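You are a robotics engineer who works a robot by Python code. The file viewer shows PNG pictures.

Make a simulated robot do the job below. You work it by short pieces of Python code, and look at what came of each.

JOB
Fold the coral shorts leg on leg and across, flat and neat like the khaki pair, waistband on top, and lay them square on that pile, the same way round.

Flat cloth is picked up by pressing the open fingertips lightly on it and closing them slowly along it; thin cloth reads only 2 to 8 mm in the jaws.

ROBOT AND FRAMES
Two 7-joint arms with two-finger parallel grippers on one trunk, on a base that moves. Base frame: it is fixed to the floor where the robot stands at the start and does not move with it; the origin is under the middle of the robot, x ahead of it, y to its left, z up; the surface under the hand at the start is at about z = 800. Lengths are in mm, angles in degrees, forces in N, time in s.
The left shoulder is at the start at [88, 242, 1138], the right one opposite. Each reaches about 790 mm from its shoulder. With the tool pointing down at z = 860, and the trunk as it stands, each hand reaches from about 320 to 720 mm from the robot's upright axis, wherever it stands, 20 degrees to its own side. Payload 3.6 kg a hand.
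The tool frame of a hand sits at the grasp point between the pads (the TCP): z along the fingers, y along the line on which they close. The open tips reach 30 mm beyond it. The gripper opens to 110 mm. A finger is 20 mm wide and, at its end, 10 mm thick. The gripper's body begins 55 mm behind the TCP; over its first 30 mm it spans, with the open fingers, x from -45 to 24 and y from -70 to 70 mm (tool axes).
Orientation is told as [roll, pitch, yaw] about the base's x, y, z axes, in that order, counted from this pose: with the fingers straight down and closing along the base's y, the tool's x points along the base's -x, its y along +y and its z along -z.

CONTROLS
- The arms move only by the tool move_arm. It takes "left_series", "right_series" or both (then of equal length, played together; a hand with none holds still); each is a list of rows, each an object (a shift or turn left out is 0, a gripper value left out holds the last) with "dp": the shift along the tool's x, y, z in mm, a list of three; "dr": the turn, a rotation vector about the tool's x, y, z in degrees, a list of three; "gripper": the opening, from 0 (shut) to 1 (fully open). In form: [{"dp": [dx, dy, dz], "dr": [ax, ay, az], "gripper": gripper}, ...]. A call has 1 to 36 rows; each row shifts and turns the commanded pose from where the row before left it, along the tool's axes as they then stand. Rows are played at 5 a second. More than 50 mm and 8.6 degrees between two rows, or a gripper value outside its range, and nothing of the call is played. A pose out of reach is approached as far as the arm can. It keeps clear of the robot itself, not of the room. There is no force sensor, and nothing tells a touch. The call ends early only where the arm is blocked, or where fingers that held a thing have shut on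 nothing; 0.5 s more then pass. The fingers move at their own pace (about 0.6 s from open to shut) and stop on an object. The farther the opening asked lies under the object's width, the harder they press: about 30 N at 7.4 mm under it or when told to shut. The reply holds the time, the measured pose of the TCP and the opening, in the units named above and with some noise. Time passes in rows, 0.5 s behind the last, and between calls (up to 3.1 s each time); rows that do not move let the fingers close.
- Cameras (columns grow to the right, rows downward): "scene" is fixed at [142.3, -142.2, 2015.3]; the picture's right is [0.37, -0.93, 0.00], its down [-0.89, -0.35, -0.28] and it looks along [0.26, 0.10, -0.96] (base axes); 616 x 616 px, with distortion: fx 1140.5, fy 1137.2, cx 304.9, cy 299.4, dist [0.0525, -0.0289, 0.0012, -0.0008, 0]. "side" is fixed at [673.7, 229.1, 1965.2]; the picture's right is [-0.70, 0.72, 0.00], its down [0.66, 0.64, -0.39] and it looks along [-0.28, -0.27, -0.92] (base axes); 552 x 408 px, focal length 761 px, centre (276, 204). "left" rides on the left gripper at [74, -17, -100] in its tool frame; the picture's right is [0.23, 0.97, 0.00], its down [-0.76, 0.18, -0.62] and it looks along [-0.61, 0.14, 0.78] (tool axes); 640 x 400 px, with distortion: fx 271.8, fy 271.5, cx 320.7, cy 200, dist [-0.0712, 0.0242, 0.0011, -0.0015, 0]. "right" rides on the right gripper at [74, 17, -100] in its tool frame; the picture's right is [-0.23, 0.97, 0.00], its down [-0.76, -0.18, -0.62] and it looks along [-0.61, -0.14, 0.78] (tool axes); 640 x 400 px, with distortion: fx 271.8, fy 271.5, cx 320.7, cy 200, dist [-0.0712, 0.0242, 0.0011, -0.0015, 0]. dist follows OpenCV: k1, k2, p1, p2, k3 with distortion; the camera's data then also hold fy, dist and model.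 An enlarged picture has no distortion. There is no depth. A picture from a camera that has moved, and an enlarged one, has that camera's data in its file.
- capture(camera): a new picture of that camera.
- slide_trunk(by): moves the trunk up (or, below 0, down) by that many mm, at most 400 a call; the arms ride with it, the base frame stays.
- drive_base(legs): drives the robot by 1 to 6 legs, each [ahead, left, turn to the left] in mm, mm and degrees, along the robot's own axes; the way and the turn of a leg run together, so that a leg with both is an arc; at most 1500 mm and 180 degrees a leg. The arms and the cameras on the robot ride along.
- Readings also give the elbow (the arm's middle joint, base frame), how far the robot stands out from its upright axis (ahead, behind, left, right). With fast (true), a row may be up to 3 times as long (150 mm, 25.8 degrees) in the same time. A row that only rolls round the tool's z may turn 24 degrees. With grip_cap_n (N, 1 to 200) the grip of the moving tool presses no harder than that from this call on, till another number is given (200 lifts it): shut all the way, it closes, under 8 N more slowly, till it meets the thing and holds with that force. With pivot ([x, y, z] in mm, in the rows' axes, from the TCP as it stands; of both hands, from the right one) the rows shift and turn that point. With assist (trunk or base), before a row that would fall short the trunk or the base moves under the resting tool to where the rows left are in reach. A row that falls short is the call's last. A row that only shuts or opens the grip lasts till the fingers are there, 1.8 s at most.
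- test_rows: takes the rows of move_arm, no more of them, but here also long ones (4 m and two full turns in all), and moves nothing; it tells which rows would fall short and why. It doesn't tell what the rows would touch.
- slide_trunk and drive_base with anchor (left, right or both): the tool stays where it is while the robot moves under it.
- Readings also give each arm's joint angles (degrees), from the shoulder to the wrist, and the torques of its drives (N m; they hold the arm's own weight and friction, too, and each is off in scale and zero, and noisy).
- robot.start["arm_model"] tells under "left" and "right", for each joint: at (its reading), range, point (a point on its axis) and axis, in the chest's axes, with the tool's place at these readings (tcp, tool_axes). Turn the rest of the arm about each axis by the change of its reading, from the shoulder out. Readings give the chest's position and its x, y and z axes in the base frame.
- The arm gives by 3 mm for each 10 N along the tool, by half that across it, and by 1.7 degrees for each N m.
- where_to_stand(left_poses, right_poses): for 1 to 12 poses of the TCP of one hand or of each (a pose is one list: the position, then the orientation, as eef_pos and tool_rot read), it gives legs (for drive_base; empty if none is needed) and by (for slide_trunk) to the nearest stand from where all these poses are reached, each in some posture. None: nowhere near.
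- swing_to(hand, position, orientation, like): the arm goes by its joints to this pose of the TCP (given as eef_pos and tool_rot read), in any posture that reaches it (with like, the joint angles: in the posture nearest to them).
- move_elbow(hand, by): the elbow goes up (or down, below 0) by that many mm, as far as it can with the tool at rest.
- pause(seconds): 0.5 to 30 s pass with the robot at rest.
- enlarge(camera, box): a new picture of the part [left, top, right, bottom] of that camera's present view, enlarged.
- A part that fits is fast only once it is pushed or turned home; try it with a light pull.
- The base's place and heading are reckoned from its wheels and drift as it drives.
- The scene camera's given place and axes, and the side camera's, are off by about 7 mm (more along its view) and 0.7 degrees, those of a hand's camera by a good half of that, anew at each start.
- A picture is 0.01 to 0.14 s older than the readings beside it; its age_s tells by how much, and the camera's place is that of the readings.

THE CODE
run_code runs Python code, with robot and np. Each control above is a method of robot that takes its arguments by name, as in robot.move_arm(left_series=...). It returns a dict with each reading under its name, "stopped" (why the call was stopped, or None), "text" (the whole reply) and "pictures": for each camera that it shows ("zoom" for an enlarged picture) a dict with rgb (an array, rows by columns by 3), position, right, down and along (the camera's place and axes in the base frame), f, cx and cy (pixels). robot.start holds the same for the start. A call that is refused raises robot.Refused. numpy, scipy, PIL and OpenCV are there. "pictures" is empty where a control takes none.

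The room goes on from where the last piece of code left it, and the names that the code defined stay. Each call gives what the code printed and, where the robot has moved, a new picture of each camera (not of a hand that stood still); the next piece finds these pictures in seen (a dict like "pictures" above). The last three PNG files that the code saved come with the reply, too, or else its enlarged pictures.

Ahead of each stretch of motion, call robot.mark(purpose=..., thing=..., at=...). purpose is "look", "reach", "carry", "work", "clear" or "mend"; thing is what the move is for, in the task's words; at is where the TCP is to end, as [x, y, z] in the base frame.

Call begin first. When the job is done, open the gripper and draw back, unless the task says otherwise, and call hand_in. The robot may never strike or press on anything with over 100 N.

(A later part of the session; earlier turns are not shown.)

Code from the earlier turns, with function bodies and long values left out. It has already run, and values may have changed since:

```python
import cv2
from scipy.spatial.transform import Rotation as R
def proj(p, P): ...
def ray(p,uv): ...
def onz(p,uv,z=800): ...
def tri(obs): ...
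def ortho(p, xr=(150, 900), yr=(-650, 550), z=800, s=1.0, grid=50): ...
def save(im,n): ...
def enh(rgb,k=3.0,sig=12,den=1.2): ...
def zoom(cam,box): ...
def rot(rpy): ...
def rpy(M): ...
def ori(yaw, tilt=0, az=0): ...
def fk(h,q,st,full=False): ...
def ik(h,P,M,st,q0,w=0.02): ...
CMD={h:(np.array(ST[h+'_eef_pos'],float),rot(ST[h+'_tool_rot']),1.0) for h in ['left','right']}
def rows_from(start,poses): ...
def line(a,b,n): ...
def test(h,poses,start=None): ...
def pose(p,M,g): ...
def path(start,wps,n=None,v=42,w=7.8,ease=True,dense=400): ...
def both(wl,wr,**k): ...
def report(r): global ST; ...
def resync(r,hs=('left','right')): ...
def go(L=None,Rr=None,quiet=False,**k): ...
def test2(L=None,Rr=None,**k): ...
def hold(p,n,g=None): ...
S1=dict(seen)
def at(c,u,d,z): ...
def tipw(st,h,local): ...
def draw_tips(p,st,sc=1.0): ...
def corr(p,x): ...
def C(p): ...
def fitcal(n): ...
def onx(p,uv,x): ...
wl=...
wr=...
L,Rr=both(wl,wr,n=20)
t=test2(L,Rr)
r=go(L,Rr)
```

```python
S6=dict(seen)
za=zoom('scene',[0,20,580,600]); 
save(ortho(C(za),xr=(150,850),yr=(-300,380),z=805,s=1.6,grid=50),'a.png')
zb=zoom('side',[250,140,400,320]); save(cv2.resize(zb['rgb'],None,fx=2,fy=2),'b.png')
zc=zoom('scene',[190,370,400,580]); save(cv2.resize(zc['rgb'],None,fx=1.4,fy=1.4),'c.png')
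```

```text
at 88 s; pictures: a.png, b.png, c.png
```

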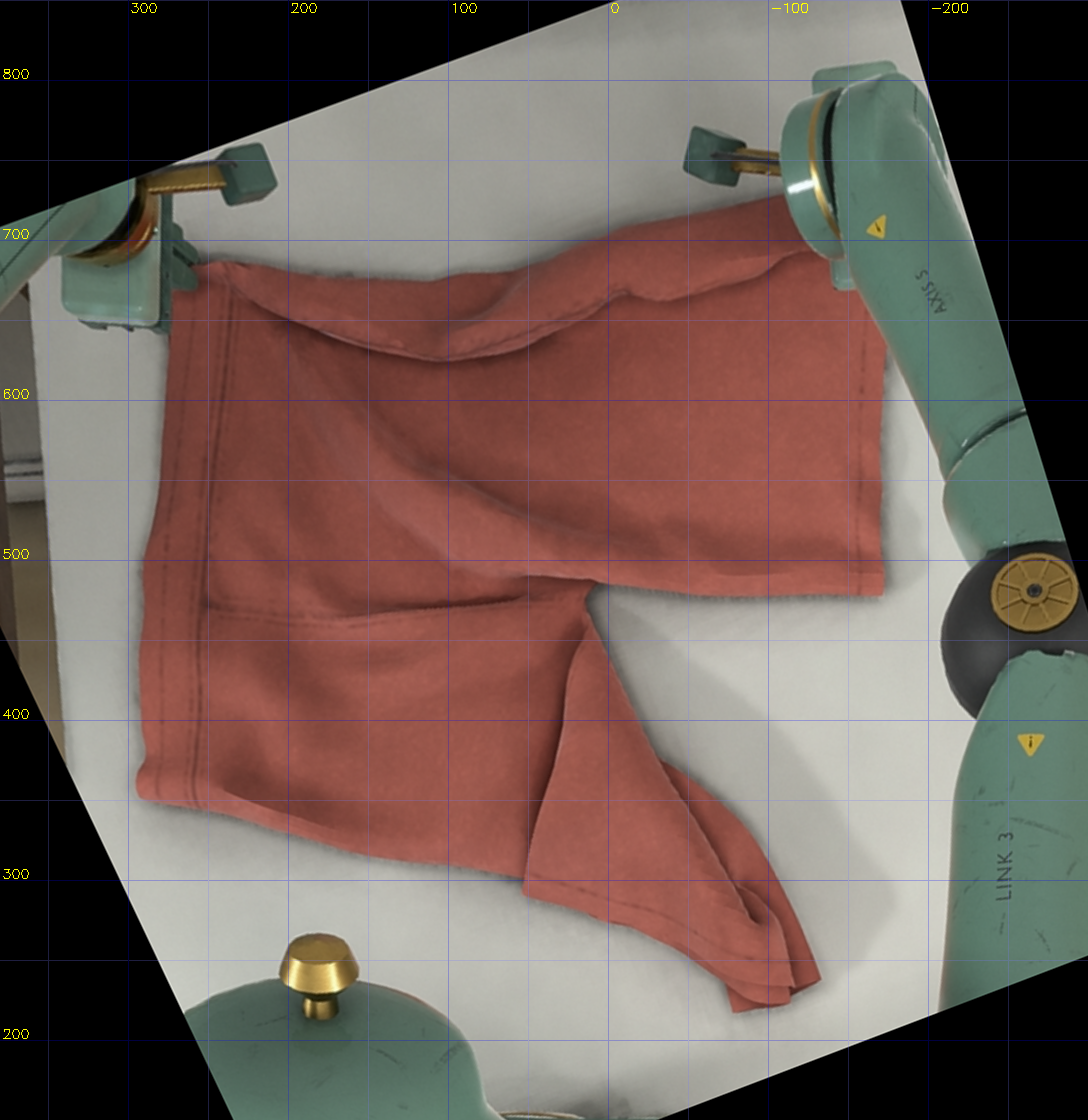

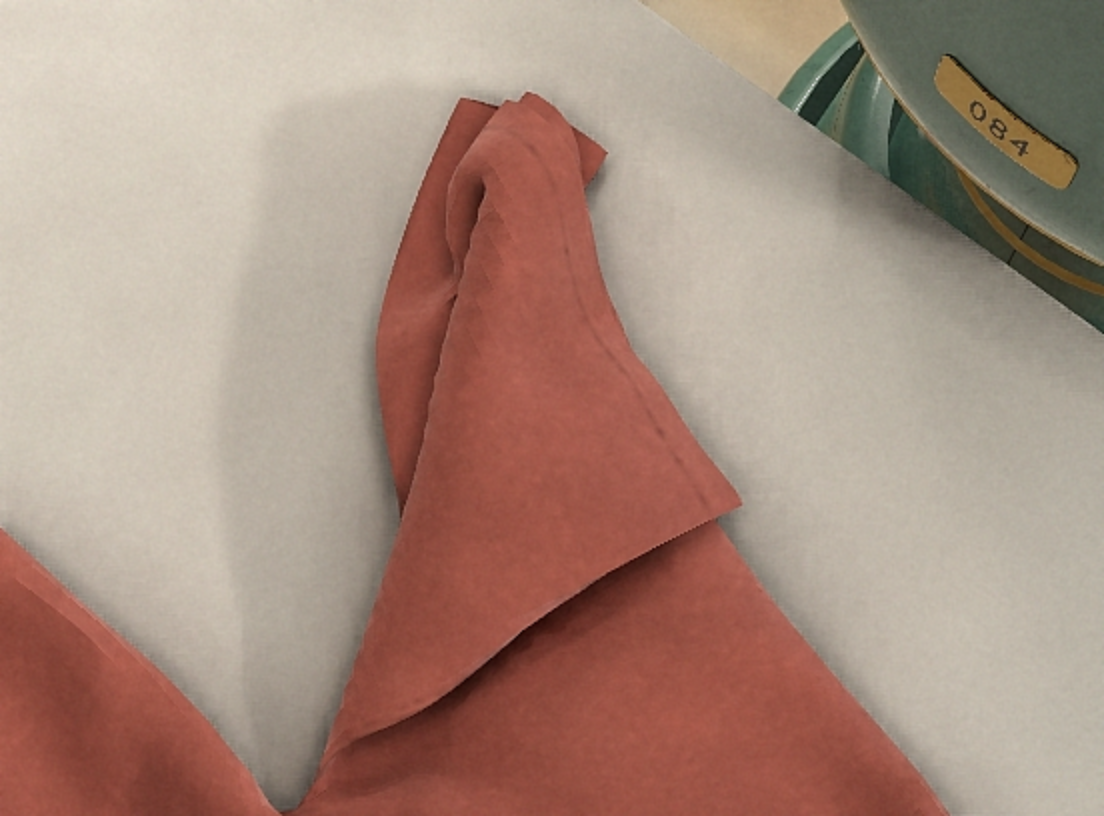

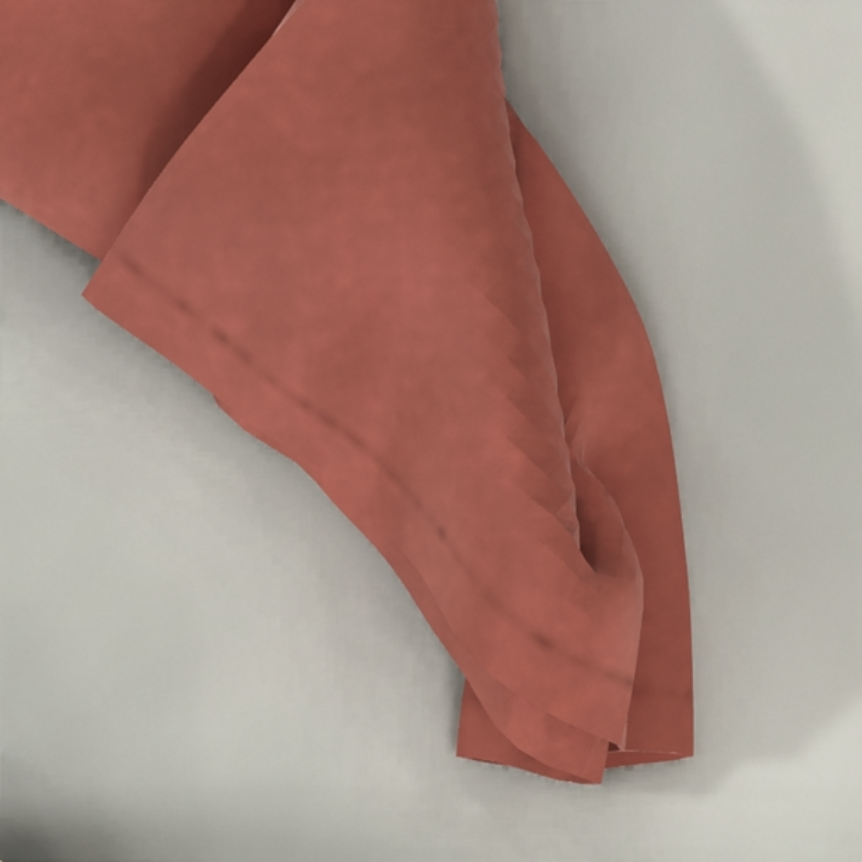

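```python
z1=zoom('right',[60,0,380,220]); z2=zoom('left',[280,0,640,260]); z3=zoom('side',[60,300,240,408])
z4=zoom('scene',[140,50,520,220])
save(np.vstack([cv2.resize(z1['rgb'],(900,int(900*z1['rgb'].shape[0]/z1['rgb'].shape[1]))),cv2.resize(z3['rgb'],(900,int(900*z3['rgb'].shape[0]/z3['rgb'].shape[1])))]),'a.png')
save(cv2.resize(z2['rgb'],None,fx=1.5,fy=1.5),'b.png'); save(cv2.resize(z4['rgb'],None,fx=1.8,fy=1.8),'c.png')
print(z1['rgb'].shape,z2['rgb'].shape,z3['rgb'].shape,z4['rgb'].shape)
```

```text
(397, 640, 3) (397, 640, 3) (408, 552, 3) (616, 616, 3)
at 88 s; pictures: a.png, b.png, c.png
```

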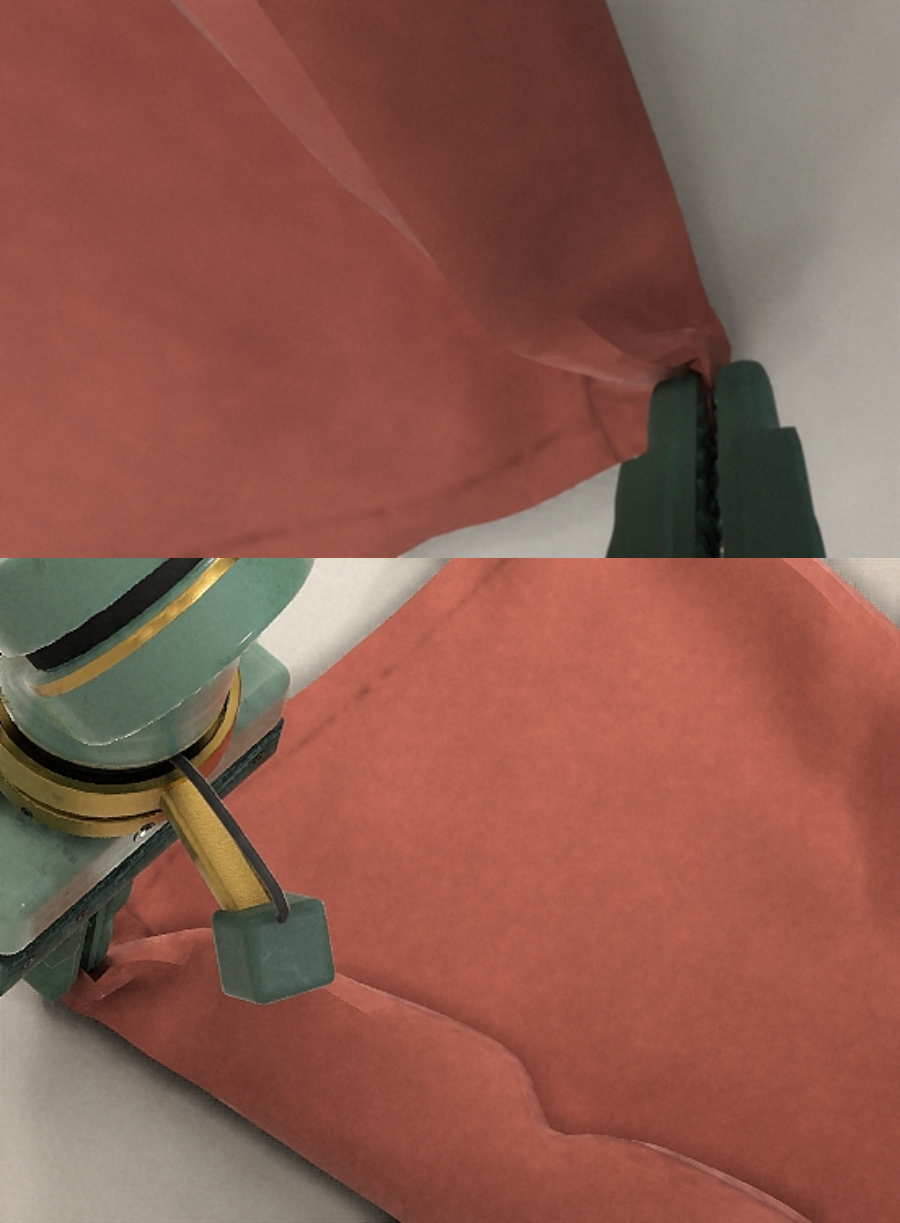

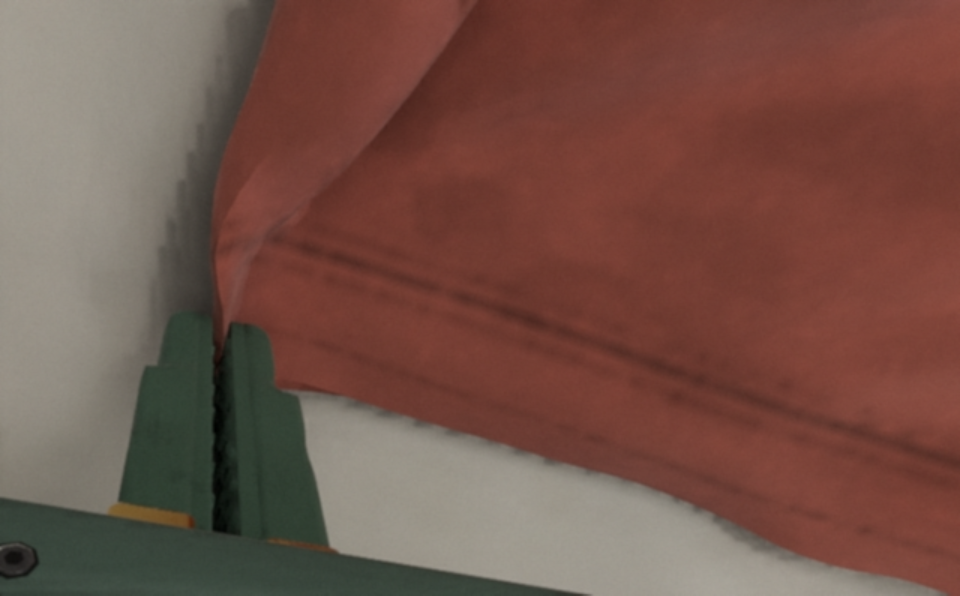

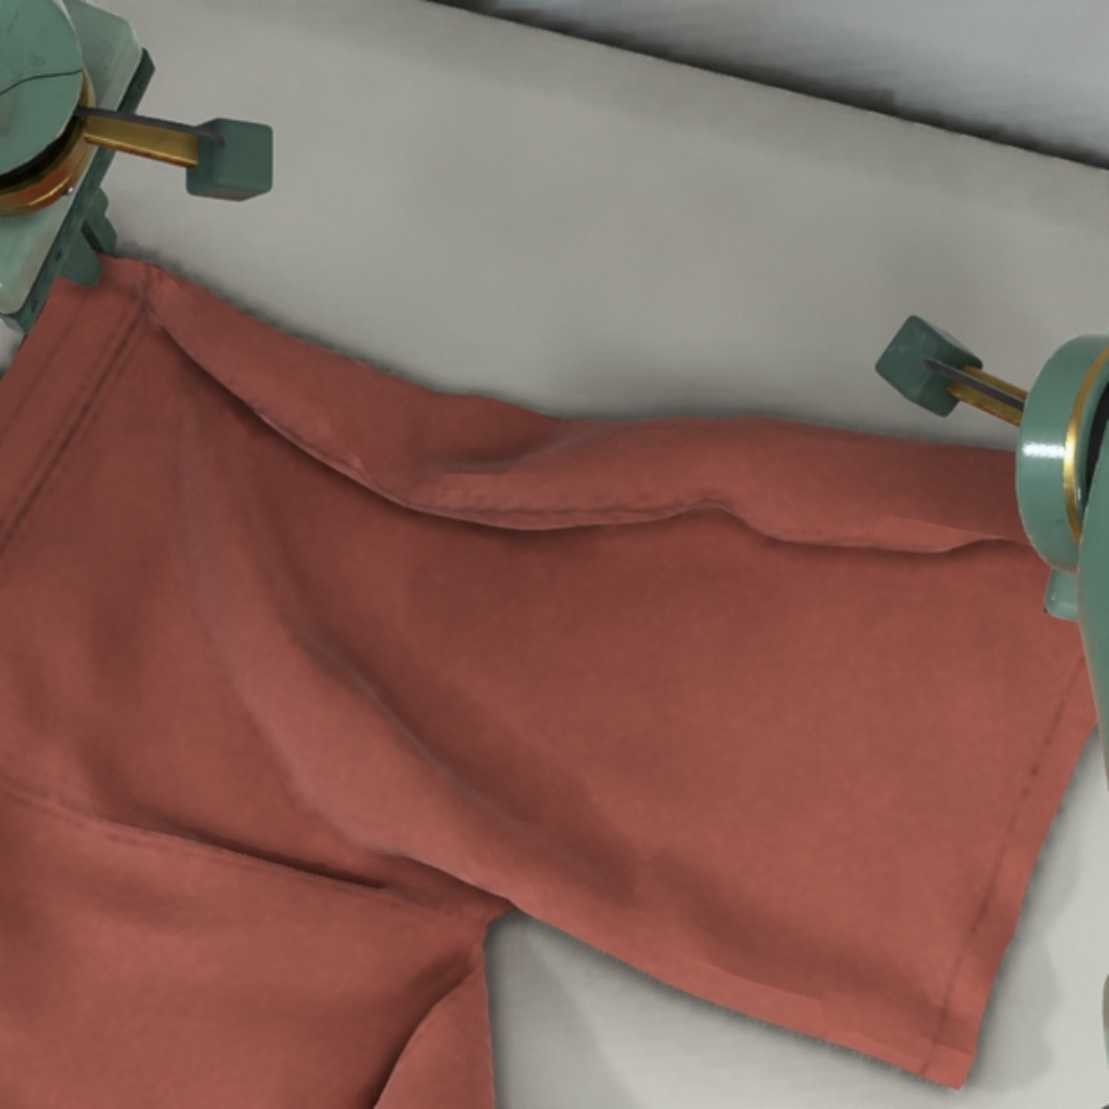

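```python
print('kink',tri([(C(z3),(548/1.63,572/1.63)),(C(z4),(718/1.8,505/1.8))]))
print('plate',tri([(C(S1['side']),(403,167)),(S1['right'],(22,160))]))
r=robot.slide_trunk(by=-45,anchor='both'); report(r)
l0,r0=CMD['left'],CMD['right']
L=[pose(l0[0]+[0,0,-6],l0[1],0.12),pose(l0[0]+[3,0,-8],l0[1],0.25),pose(l0[0]+[6,0,-6],l0[1],0.25)]
Rr=[pose(r0[0]+[0,0,-4],r0[1],0.12),pose(r0[0]+[3,0,-4],r0[1],0.25),pose(r0[0]+[6,0,-2],r0[1],0.25)]
L+=path(L[-1],[pose([695,250,872],ori(78,14,0),0.3),pose([650,180,905],ori(40,22,0),0.7),pose([590,92,875],ori(0,30,0),1.0)],n=16)
Rr+=path(Rr[-1],[pose([742,-157,876],ori(-76,29,0),0.3),pose([690,-130,905],ori(-40,30,0),0.5),pose([622,-97,875],ori(0,30,0),0.62)],n=16)
t=test2(L,Rr); print(len(L),t); assert 'every row' in t
robot.mark(purpose='work',thing='coral shorts: smooth out the turned-over hip',at=[728,90,836])
r=go(L,Rr)
```

```text
kink (array([657.1, -12.4, 830. ]), array([0.8, 0.8]))
plate (array([1.581e+02, 8.000e-01, 8.594e+02]), array([0.3, 0.3]))
t 89.2 stopped None
left [668.3, 255.2, 847.7] [-9.9, -0.9, 85.9] grip 2.9 | cmd [668. 256. 848.] [-10.   -0.7  86.1] q [103.6, 23.4, -117.9, 58.4, 120.2, -70.8, 139.6] tq [18.12, -1.16, 5.32, -2.99, -0.14, 0.19, 0.02]
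right [717.2, -158.2, 847.9] [23.6, -2.6, -84.5] grip 2.5 | cmd [ 718. -159.  848.] [ 23.9  -2.4 -84.5] q [94.7, 18.9, -101.8, 52.2, -119.9, 65.7, -74.4] tq [19.36, -0.43, 5.48, -1.72, -0.35, -0.44, 0.05]
chest [71.7, 32.3, 1138.0] [2.8, 34.9, -0.4] [-251.0, 512.0]
19 every row is in reach
t 93.5 stopped None
left [590.2, 91.5, 874.0] [-0.3, -29.8, 0.0] grip 108.5 | cmd [590.  92. 875.] [  0. -30.  -0.] q [111.3, 15.4, -120.6, 94.3, 82.8, -67.9, 110.7] tq [15.65, -0.12, 6.49, -2.35, -0.47, -0.05, 0.04]
right [622.0, -96.2, 874.6] [-0.3, -29.9, 0.4] grip 68.5 | cmd [622. -97. 875.] [  0. -30.  -0.] q [110.3, 23.9, -120.3, 91.5, -132.2, 63.2, -116.5] tq [17.18, -0.17, 6.96, -2.44, -0.36, -0.23, -0.01]
chest [72.3, 32.3, 1136.8] [2.8, 34.9, -0.4] [-251.0, 512.0]
at 93 s; pictures: scene, right, left, side
```

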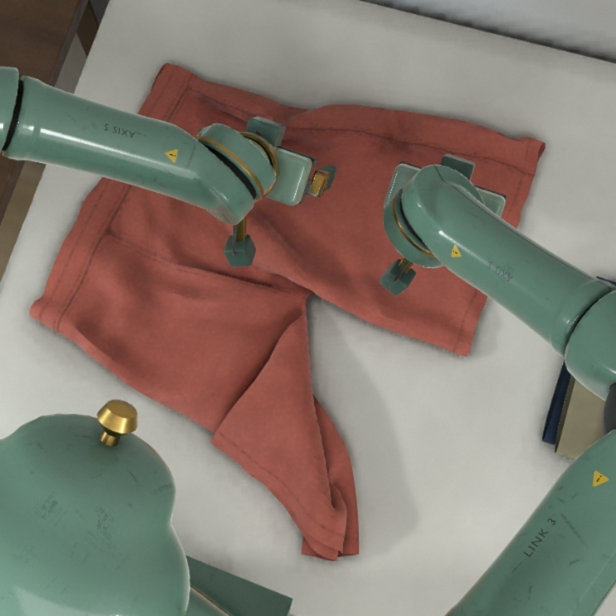

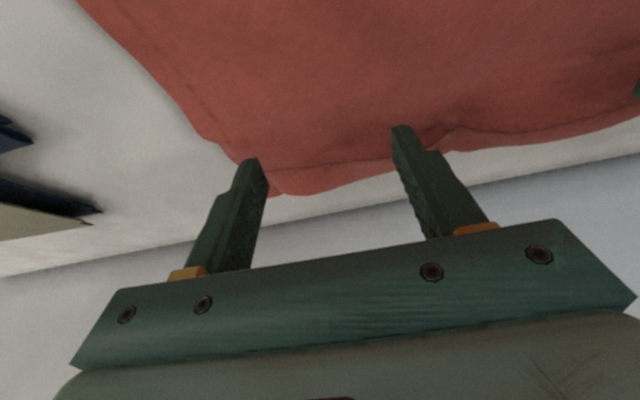

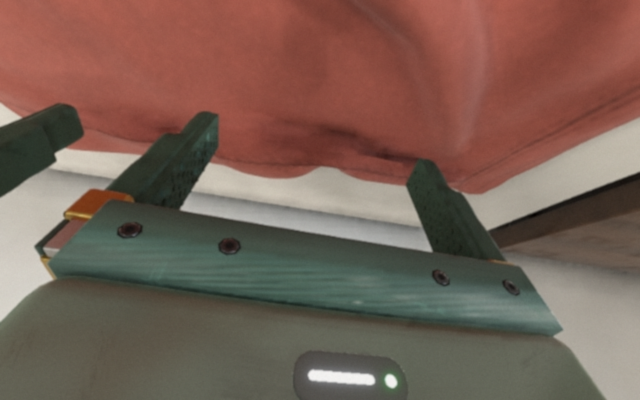

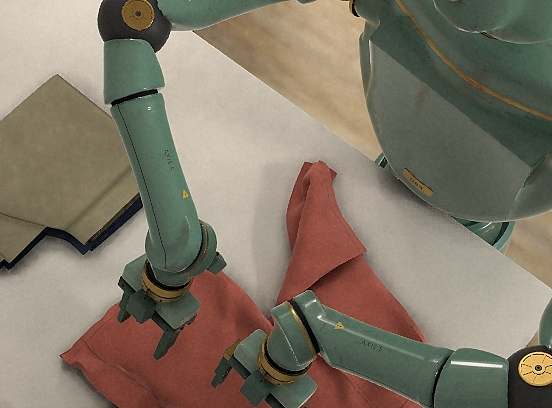

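```python
S7=dict(seen)
za=zoom('scene',[130,0,570,380]); 
save(ortho(C(za),xr=(450,850),yr=(-250,330),z=808,s=2,grid=50),'a.png')
z1=zoom('left',[100,60,560,240]); z2=zoom('right',[150,60,640,260]); z3=zoom('side',[40,290,200,408])
save(np.vstack([z1['rgb'],z2['rgb']]),'b.png'); save(cv2.resize(z3['rgb'],None,fx=1.6,fy=1.6),'c.png')
```

```text
at 93 s; pictures: a.png, b.png, c.png
```

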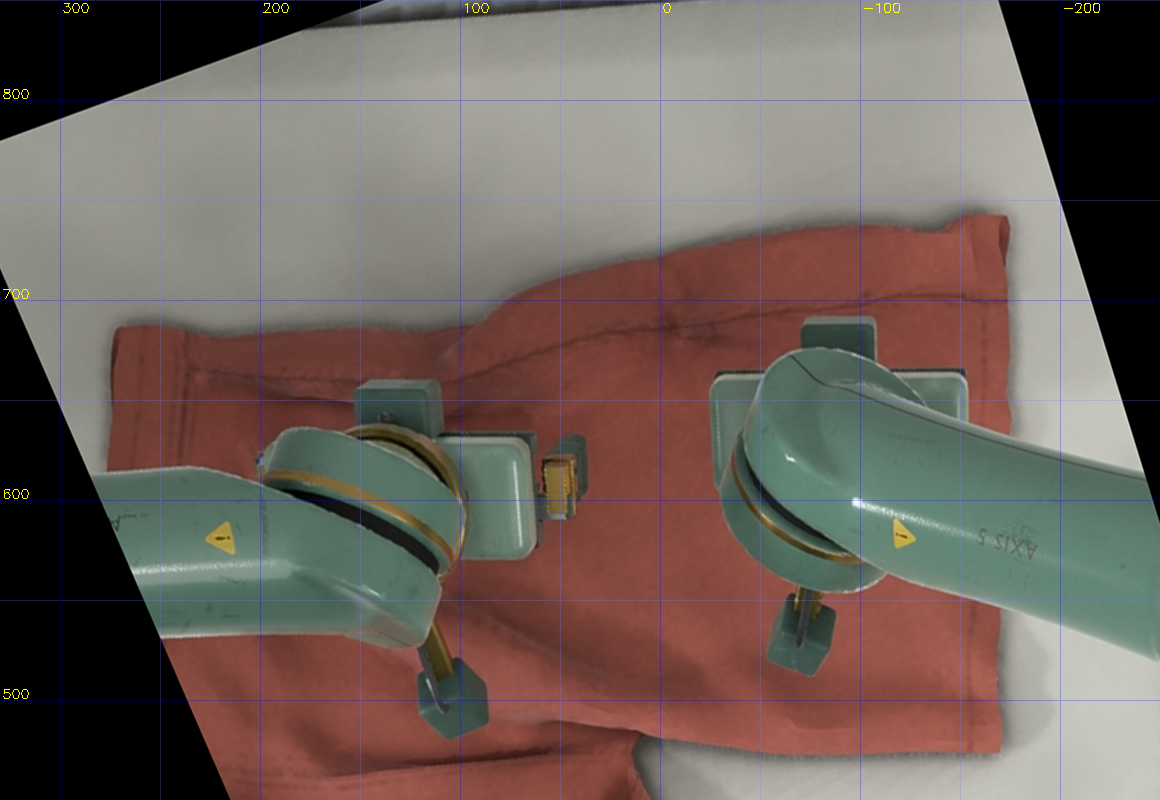

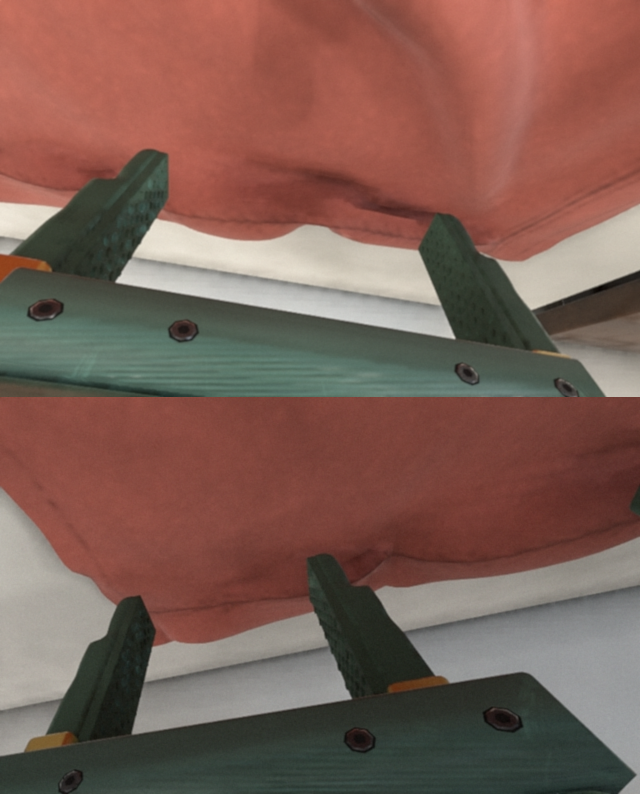

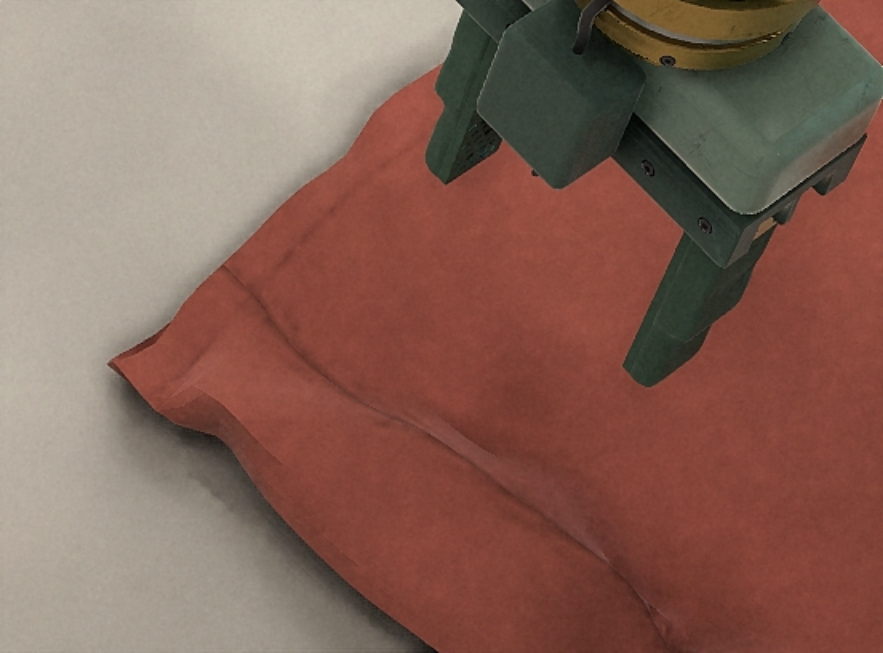

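```python
M=ori(0,30,0)
L,Rr=both([pose([598,92,842],M,1.0),pose([604,92,831.5],M,1.0)],[pose([632,-97,845],M,0.62),pose([638,-97,834],M,0.62)],n=5)
L+=line(L[-1],pose([636,92,831.5],M,1.0),5); Rr+=line(Rr[-1],pose([670,-97,834],M,0.62),5)
t=test2(L,Rr); print(len(L),t); assert 'every row' in t
r=go(L,Rr)
za=zoom('scene',[130,0,570,380]); 
save(ortho(C(za),xr=(450,850),yr=(-250,330),z=808,s=2,grid=50),'a.png')
```

```text
10 every row is in reach
t 96.6 stopped None
left [635.7, 91.8, 830.9] [-0.2, -29.8, 0.1] grip 108.4 | cmd [636.   92.  831.5] [  0. -30.   0.] q [103.0, 11.6, -119.5, 77.9, 81.2, -62.0, 99.6] tq [15.64, -0.73, 5.44, -2.51, -0.25, 0.0, 0.05]
right [668.5, -95.6, 836.7] [0.4, -30.1, 0.0] grip 68.6 | cmd [670. -97. 834.] [  0. -30.   0.] q [102.7, 18.4, -118.9, 74.2, -127.1, 56.3, -123.9] tq [14.84, 0.19, 3.79, -2.09, -0.23, 0.04, -0.05]
chest [71.0, 32.3, 1136.8] [2.8, 34.9, -0.4] [-251.0, 512.0]
at 97 s; pictures: scene, right, left, side, a.png
```

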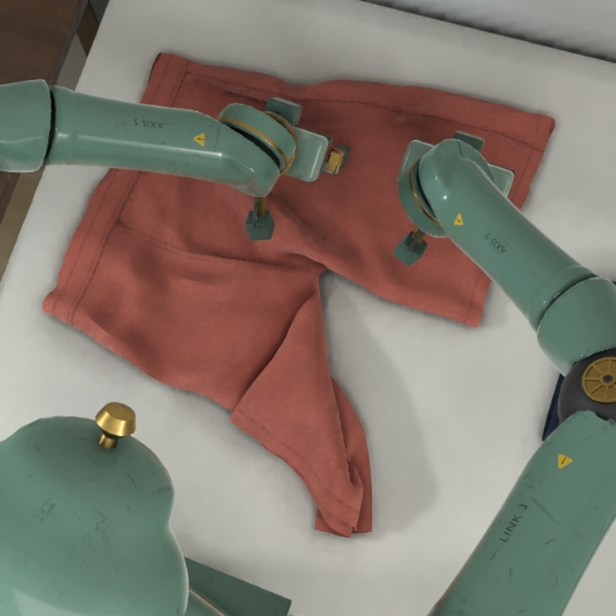

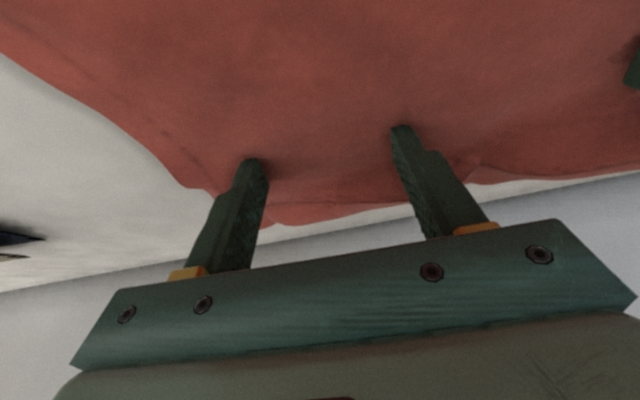

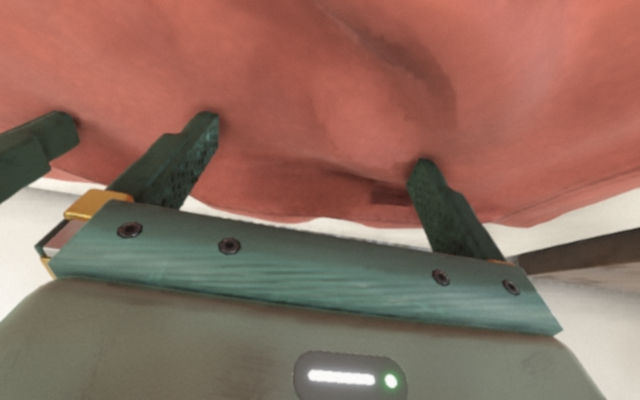

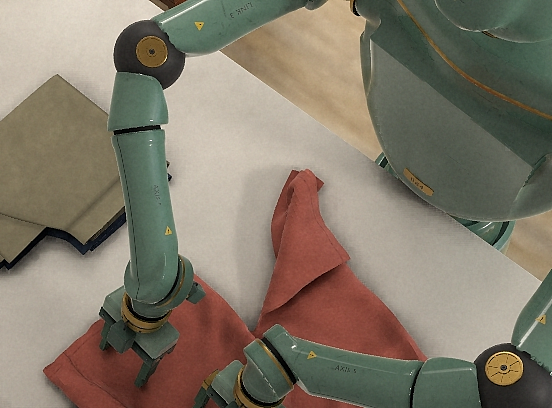

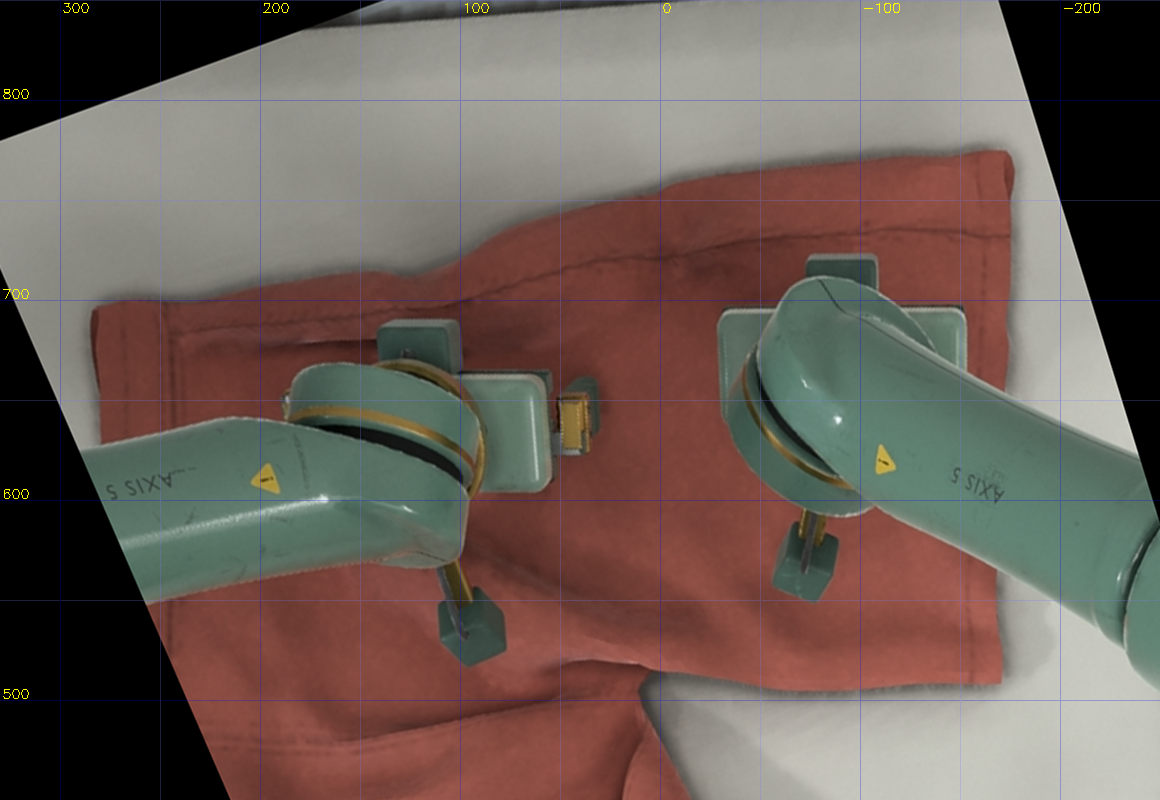

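```python
S8=dict(seen)
za=zoom('scene',[20,200,420,600]); zb=zoom('side',[240,150,400,300]); zc=zoom('scene',[20,220,160,360])
save(ortho(C(za),xr=(150,560),yr=(-220,350),z=806,s=2,grid=50),'a.png')
save(np.hstack([ortho(C(zb),xr=(220,420),yr=(-200,0),z=804,s=3,grid=25),ortho(C(za),xr=(220,420),yr=(-200,0),z=804,s=3,grid=25)]),'b.png'); save(zc['rgb'],'c.png')
for yaw,tl,az in [(-156,0,0),(-156,15,204),(24,0,0)]:
    ps=path(CMD['right'],[pose([560,-130,930],ori(-40 if yaw<0 else 10,15,0),.3),pose([350,-150,930],ori(-110 if yaw<0 else 20),.3),pose([272,-135,880],ori(yaw,tl,az),.3),pose([272,-135,834],ori(yaw,tl,az),.3)])
    print(yaw,tl,len(ps),test2(None,ps))
```

```text
-156 0 22 right hand would fall short: row 17, 18, 19, 20 (row 17: joint 4 at its end (1 is at the shoulder); short by 18.0 mm and 7.0 degrees; the last pose is in reach with the trunk moved by 50.0 mm; with assist the robot looks for a place from which the rows are in reach)
-156 15 22 every row is in reach
24 0 13 right hand would fall short: row 10, 11 (row 10: joint 4 at its end (1 is at the shoulder); short by 19.0 mm and 1.0 degrees; the last pose is in reach with the trunk moved by 50.0 mm; with assist the robot looks for a place from which the rows are in reach)
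at 98 s; pictures: scene, side, a.png, b.png, c.png
```

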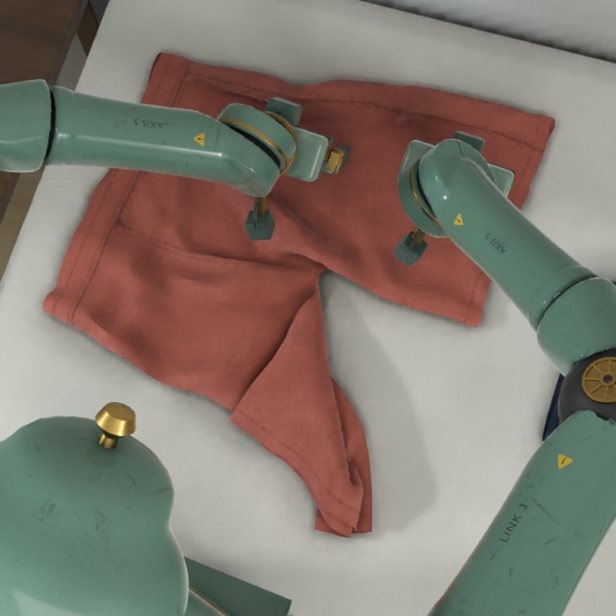

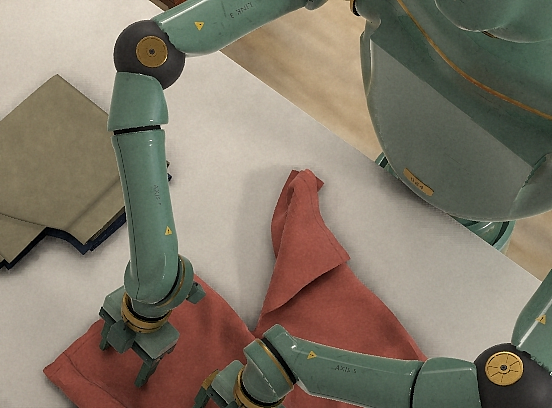

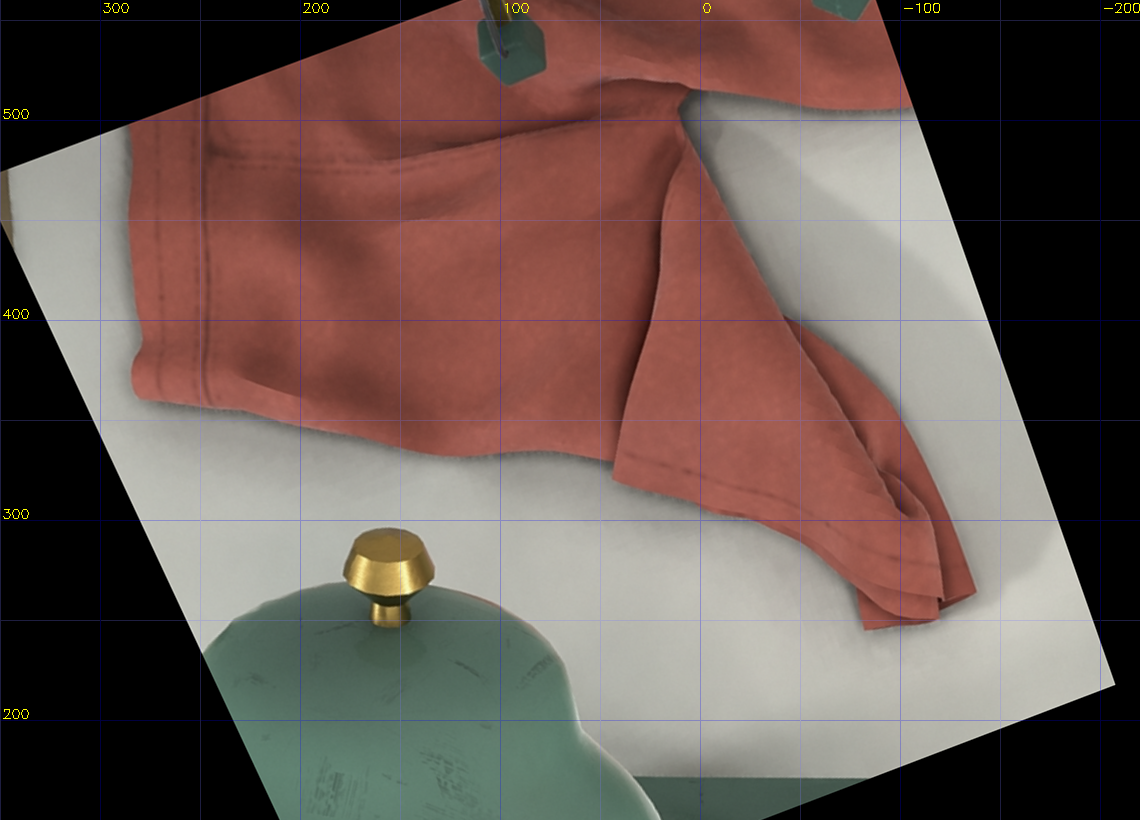

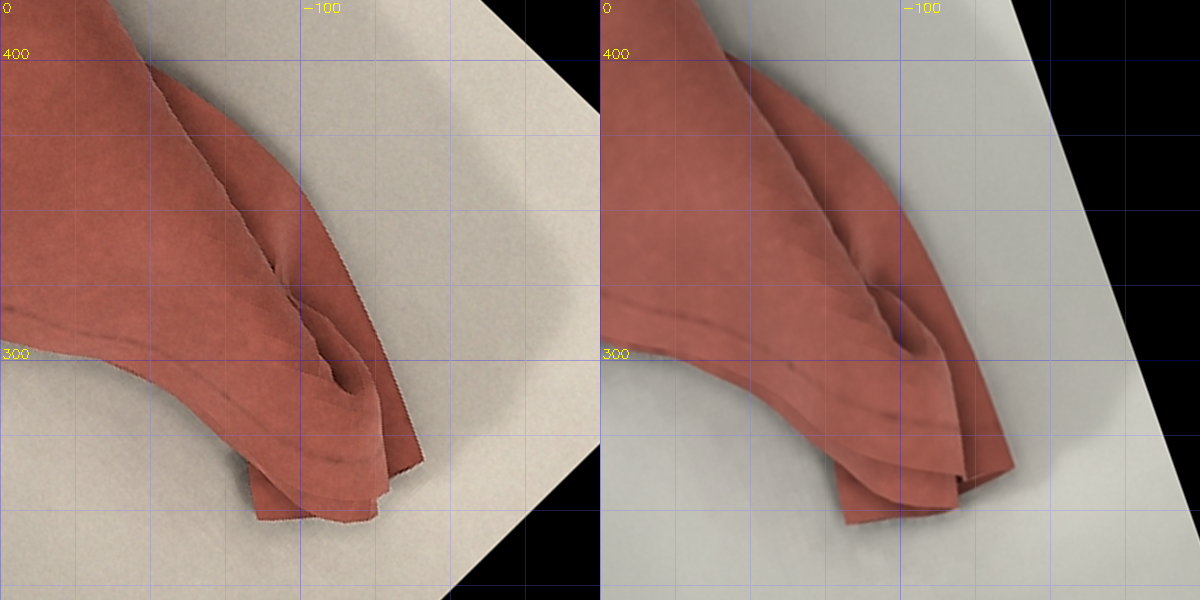

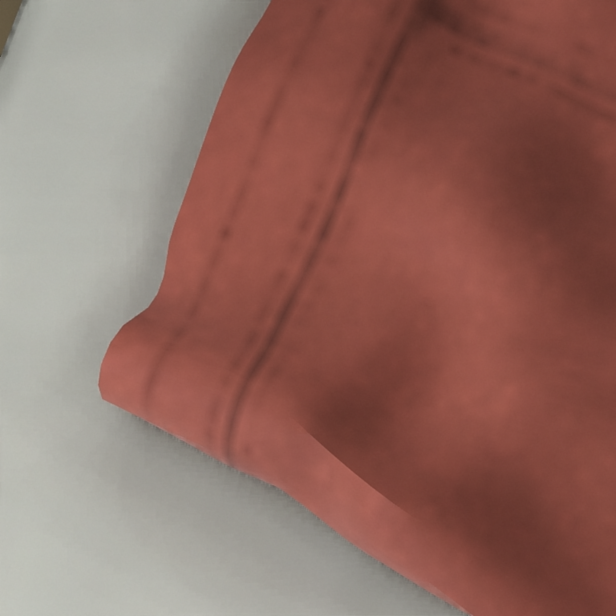

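```python
Mg=ori(-157,16,203)
Rr=path(CMD['right'],[pose([655,-100,875],ori(-8,28,0),.55),pose([540,-135,925],ori(-55,12,0),.4),pose([380,-150,925],ori(-120,6,200),.3),pose([285,-141,885],Mg,.27)])
l0=CMD['left']; L=hold(pose(l0[0]+[0,0,-1.5],l0[1],l0[2]),len(Rr))
t=test2(L,Rr); print(len(Rr),t); assert 'every row' in t
robot.mark(purpose='reach',thing='coral shorts: outer hem corner of the near leg',at=[283,-130,835])
r=go(L,Rr)
z=zoom('right',[200,20,460,220])
save(ortho(z,xr=(220,400),yr=(-200,-20),z=805,s=4,grid=10),'a.png'); save(z['rgb'],'b.png')
```

```text
21 every row is in reach
t 102.7 stopped None
left [636.3, 91.2, 830.4] [0.2, -30.0, -0.1] grip 108.5 | cmd [636.  92. 830.] [  0. -30.   0.] q [102.9, 11.3, -119.6, 77.8, 81.1, -62.3, 99.8] tq [14.6, -0.26, 4.48, -1.84, -0.04, 0.07, 0.09]
right [285.0, -141.1, 884.5] [-0.1, -16.0, -156.6] grip 30.5 | cmd [ 285. -141.  885.] [   0.  -16. -157.] q [97.9, 43.8, -102.2, 138.7, -120.9, 105.8, 37.4] tq [10.88, -0.58, 5.24, 0.34, 0.17, 0.14, -0.03]
chest [71.5, 32.1, 1136.7] [2.8, 34.9, -0.4] [-251.0, 512.0]
at 103 s; pictures: scene, right, side, a.png, b.png
```

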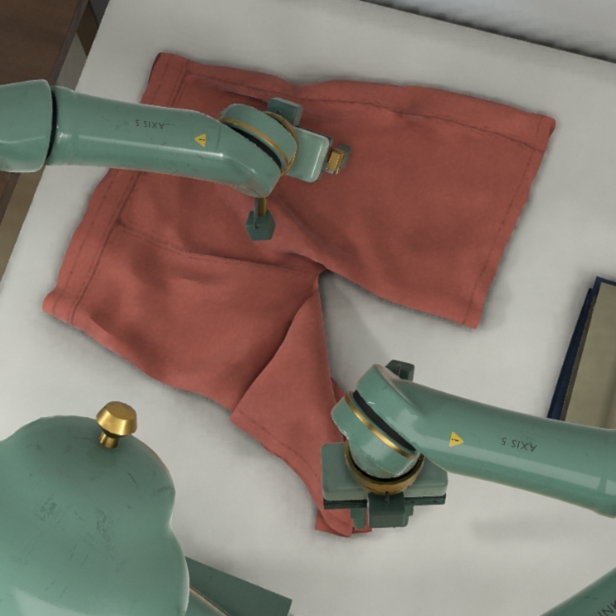

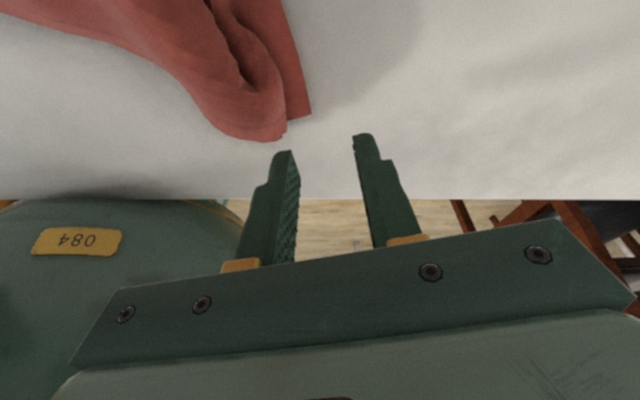

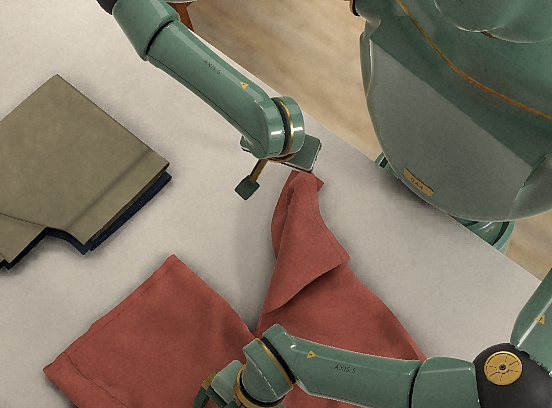

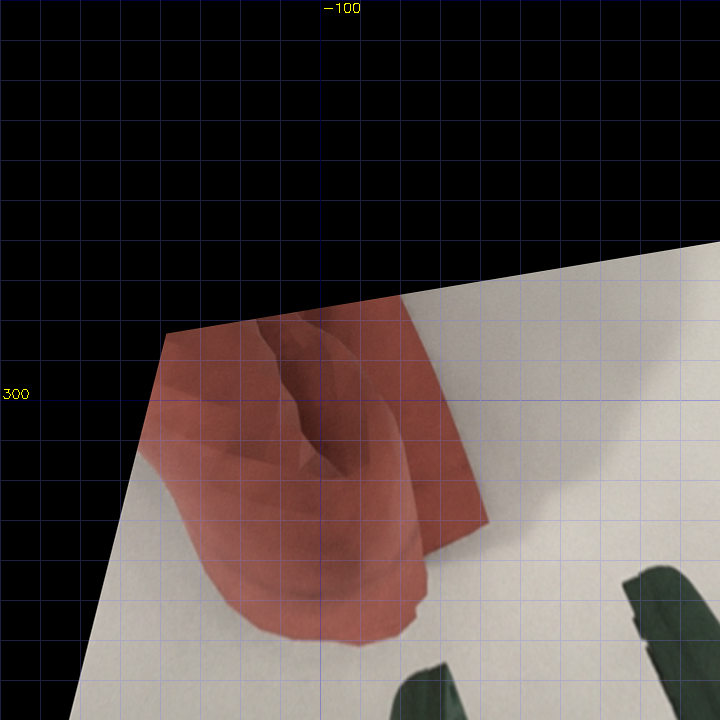

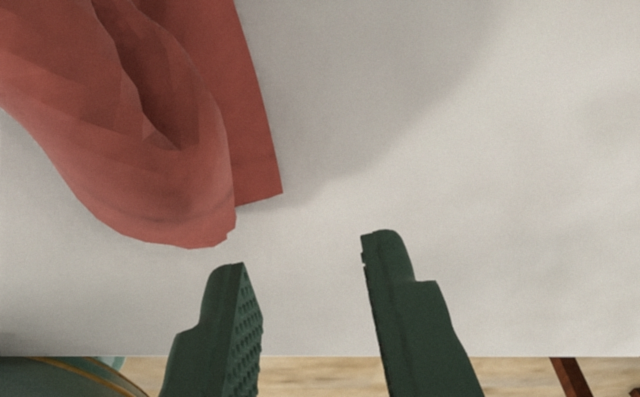

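```python
def tcp_for(tip,M): return np.array(tip,float)-30*M[:,2]
Mg=ori(-159,16,201); c=np.array([285.8,-135.6]); u=np.array([-0.36,0.93])
Rr=path(CMD['right'],[pose(tcp_for(at(c,u,-8,830),Mg),Mg,.27),pose(tcp_for(at(c,u,-6,814),Mg),Mg,.27),pose(tcp_for(at(c,u,2,810),Mg),Mg,.27)],v=14)
Rr+=line(Rr[-1],pose(tcp_for(at(c,u,3,805.5),Mg),Mg,.27),2)
t=test2(None,Rr); print(len(Rr),t); assert 'every row' in t
r=go(None,Rr)
z=zoom('right',[220,60,460,240])
```

```text
7 every row is in reach
t 105.8 stopped None
left [636.1, 91.2, 830.4] [0.2, -30.0, -0.1] grip 108.5 | cmd [636.  92. 830.] [  0. -30.   0.] q [102.7, 11.3, -119.7, 77.5, 81.0, -62.2, 99.7] tq [14.31, -0.59, 4.6, -1.87, 0.01, 0.09, 0.08]
right [292.8, -129.3, 838.1] [-0.4, -15.9, -158.5] grip 30.0 | cmd [ 292.4 -129.8  834.3] [   0.  -16. -159.] q [92.2, 40.7, -106.1, 132.9, -125.8, 100.4, 40.0] tq [7.66, -0.06, 2.77, 0.26, -0.3, -0.5, 0.11]
chest [70.8, 32.2, 1137.8] [2.8, 34.8, -0.4] [-251.0, 512.0]
at 106 s; pictures: scene, right, side, 127_zoom.png
```

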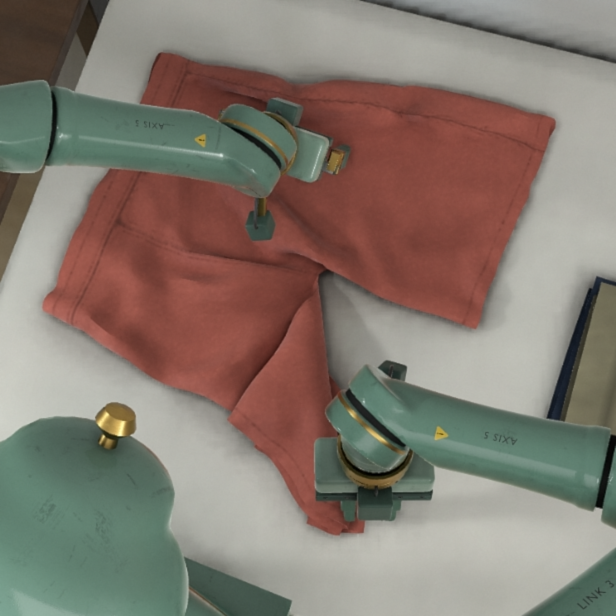

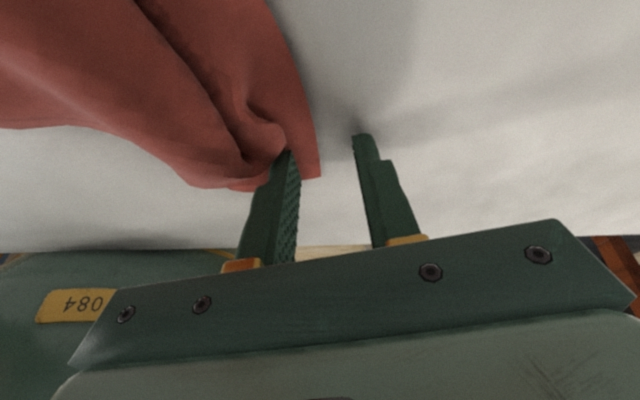

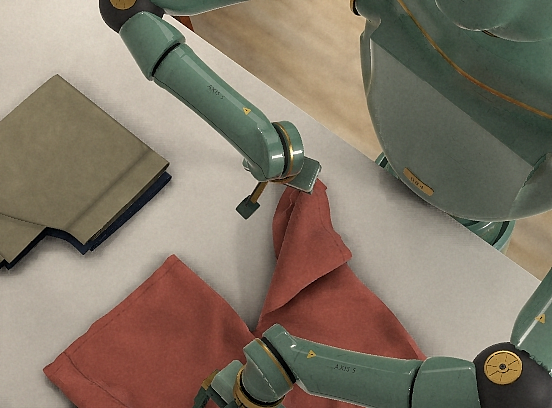

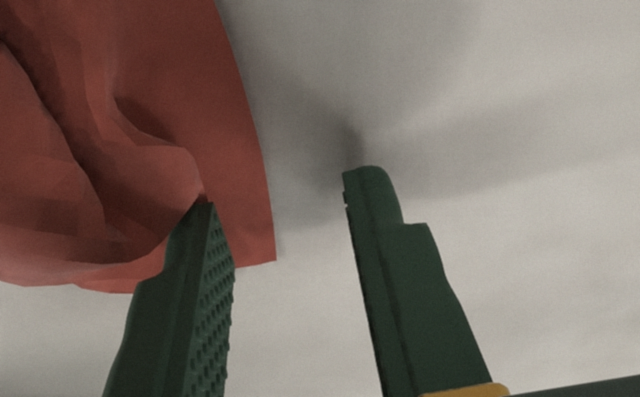

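```python
def lean(M,deg,az):
    ax=np.array([np.sin(np.radians(az)),-np.cos(np.radians(az)),0]); return R.from_rotvec(ax*np.radians(deg)).as_matrix()@M
Rr=[]
for gap,phi in [(30,6),(24,8),(18,11),(13,13),(8,13),(4,12),(0,10),(0,10)]:
    M=lean(Mg,phi,111); g=max(gap,3)
    Rr.append(pose(tcp_for(at(c,u,18-g/2,807.0-g/2*np.sin(np.radians(phi))),M),M,gap/110))
t=test2(None,Rr); print(len(Rr),t); assert 'every row' in t
r=go(None,Rr)
z=zoom('right',[220,60,460,240])
```

```text
8 every row is in reach
t 112.4 stopped None
left [636.2, 91.2, 830.5] [0.2, -30.0, -0.1] grip 108.5 | cmd [636.  92. 830.] [  0. -30.   0.] q [102.8, 11.3, -119.7, 77.6, 81.0, -62.2, 99.7] tq [14.12, -0.42, 4.51, -2.09, -0.12, 0.08, 0.04]
right [289.2, -121.0, 835.5] [-10.6, -15.6, -155.9] grip 0.0 | cmd [ 289.4 -122.   835.1] [ -10.4  -15.8 -156.1] q [88.0, 45.7, -102.3, 132.5, -120.7, 93.1, 35.3] tq [10.33, 0.6, 4.43, 1.17, 0.01, 0.04, 0.03]
chest [71.2, 32.2, 1137.6] [2.8, 35.0, -0.4] [-251.0, 512.0]
at 112 s; pictures: scene, right, side, 131_zoom.png
```

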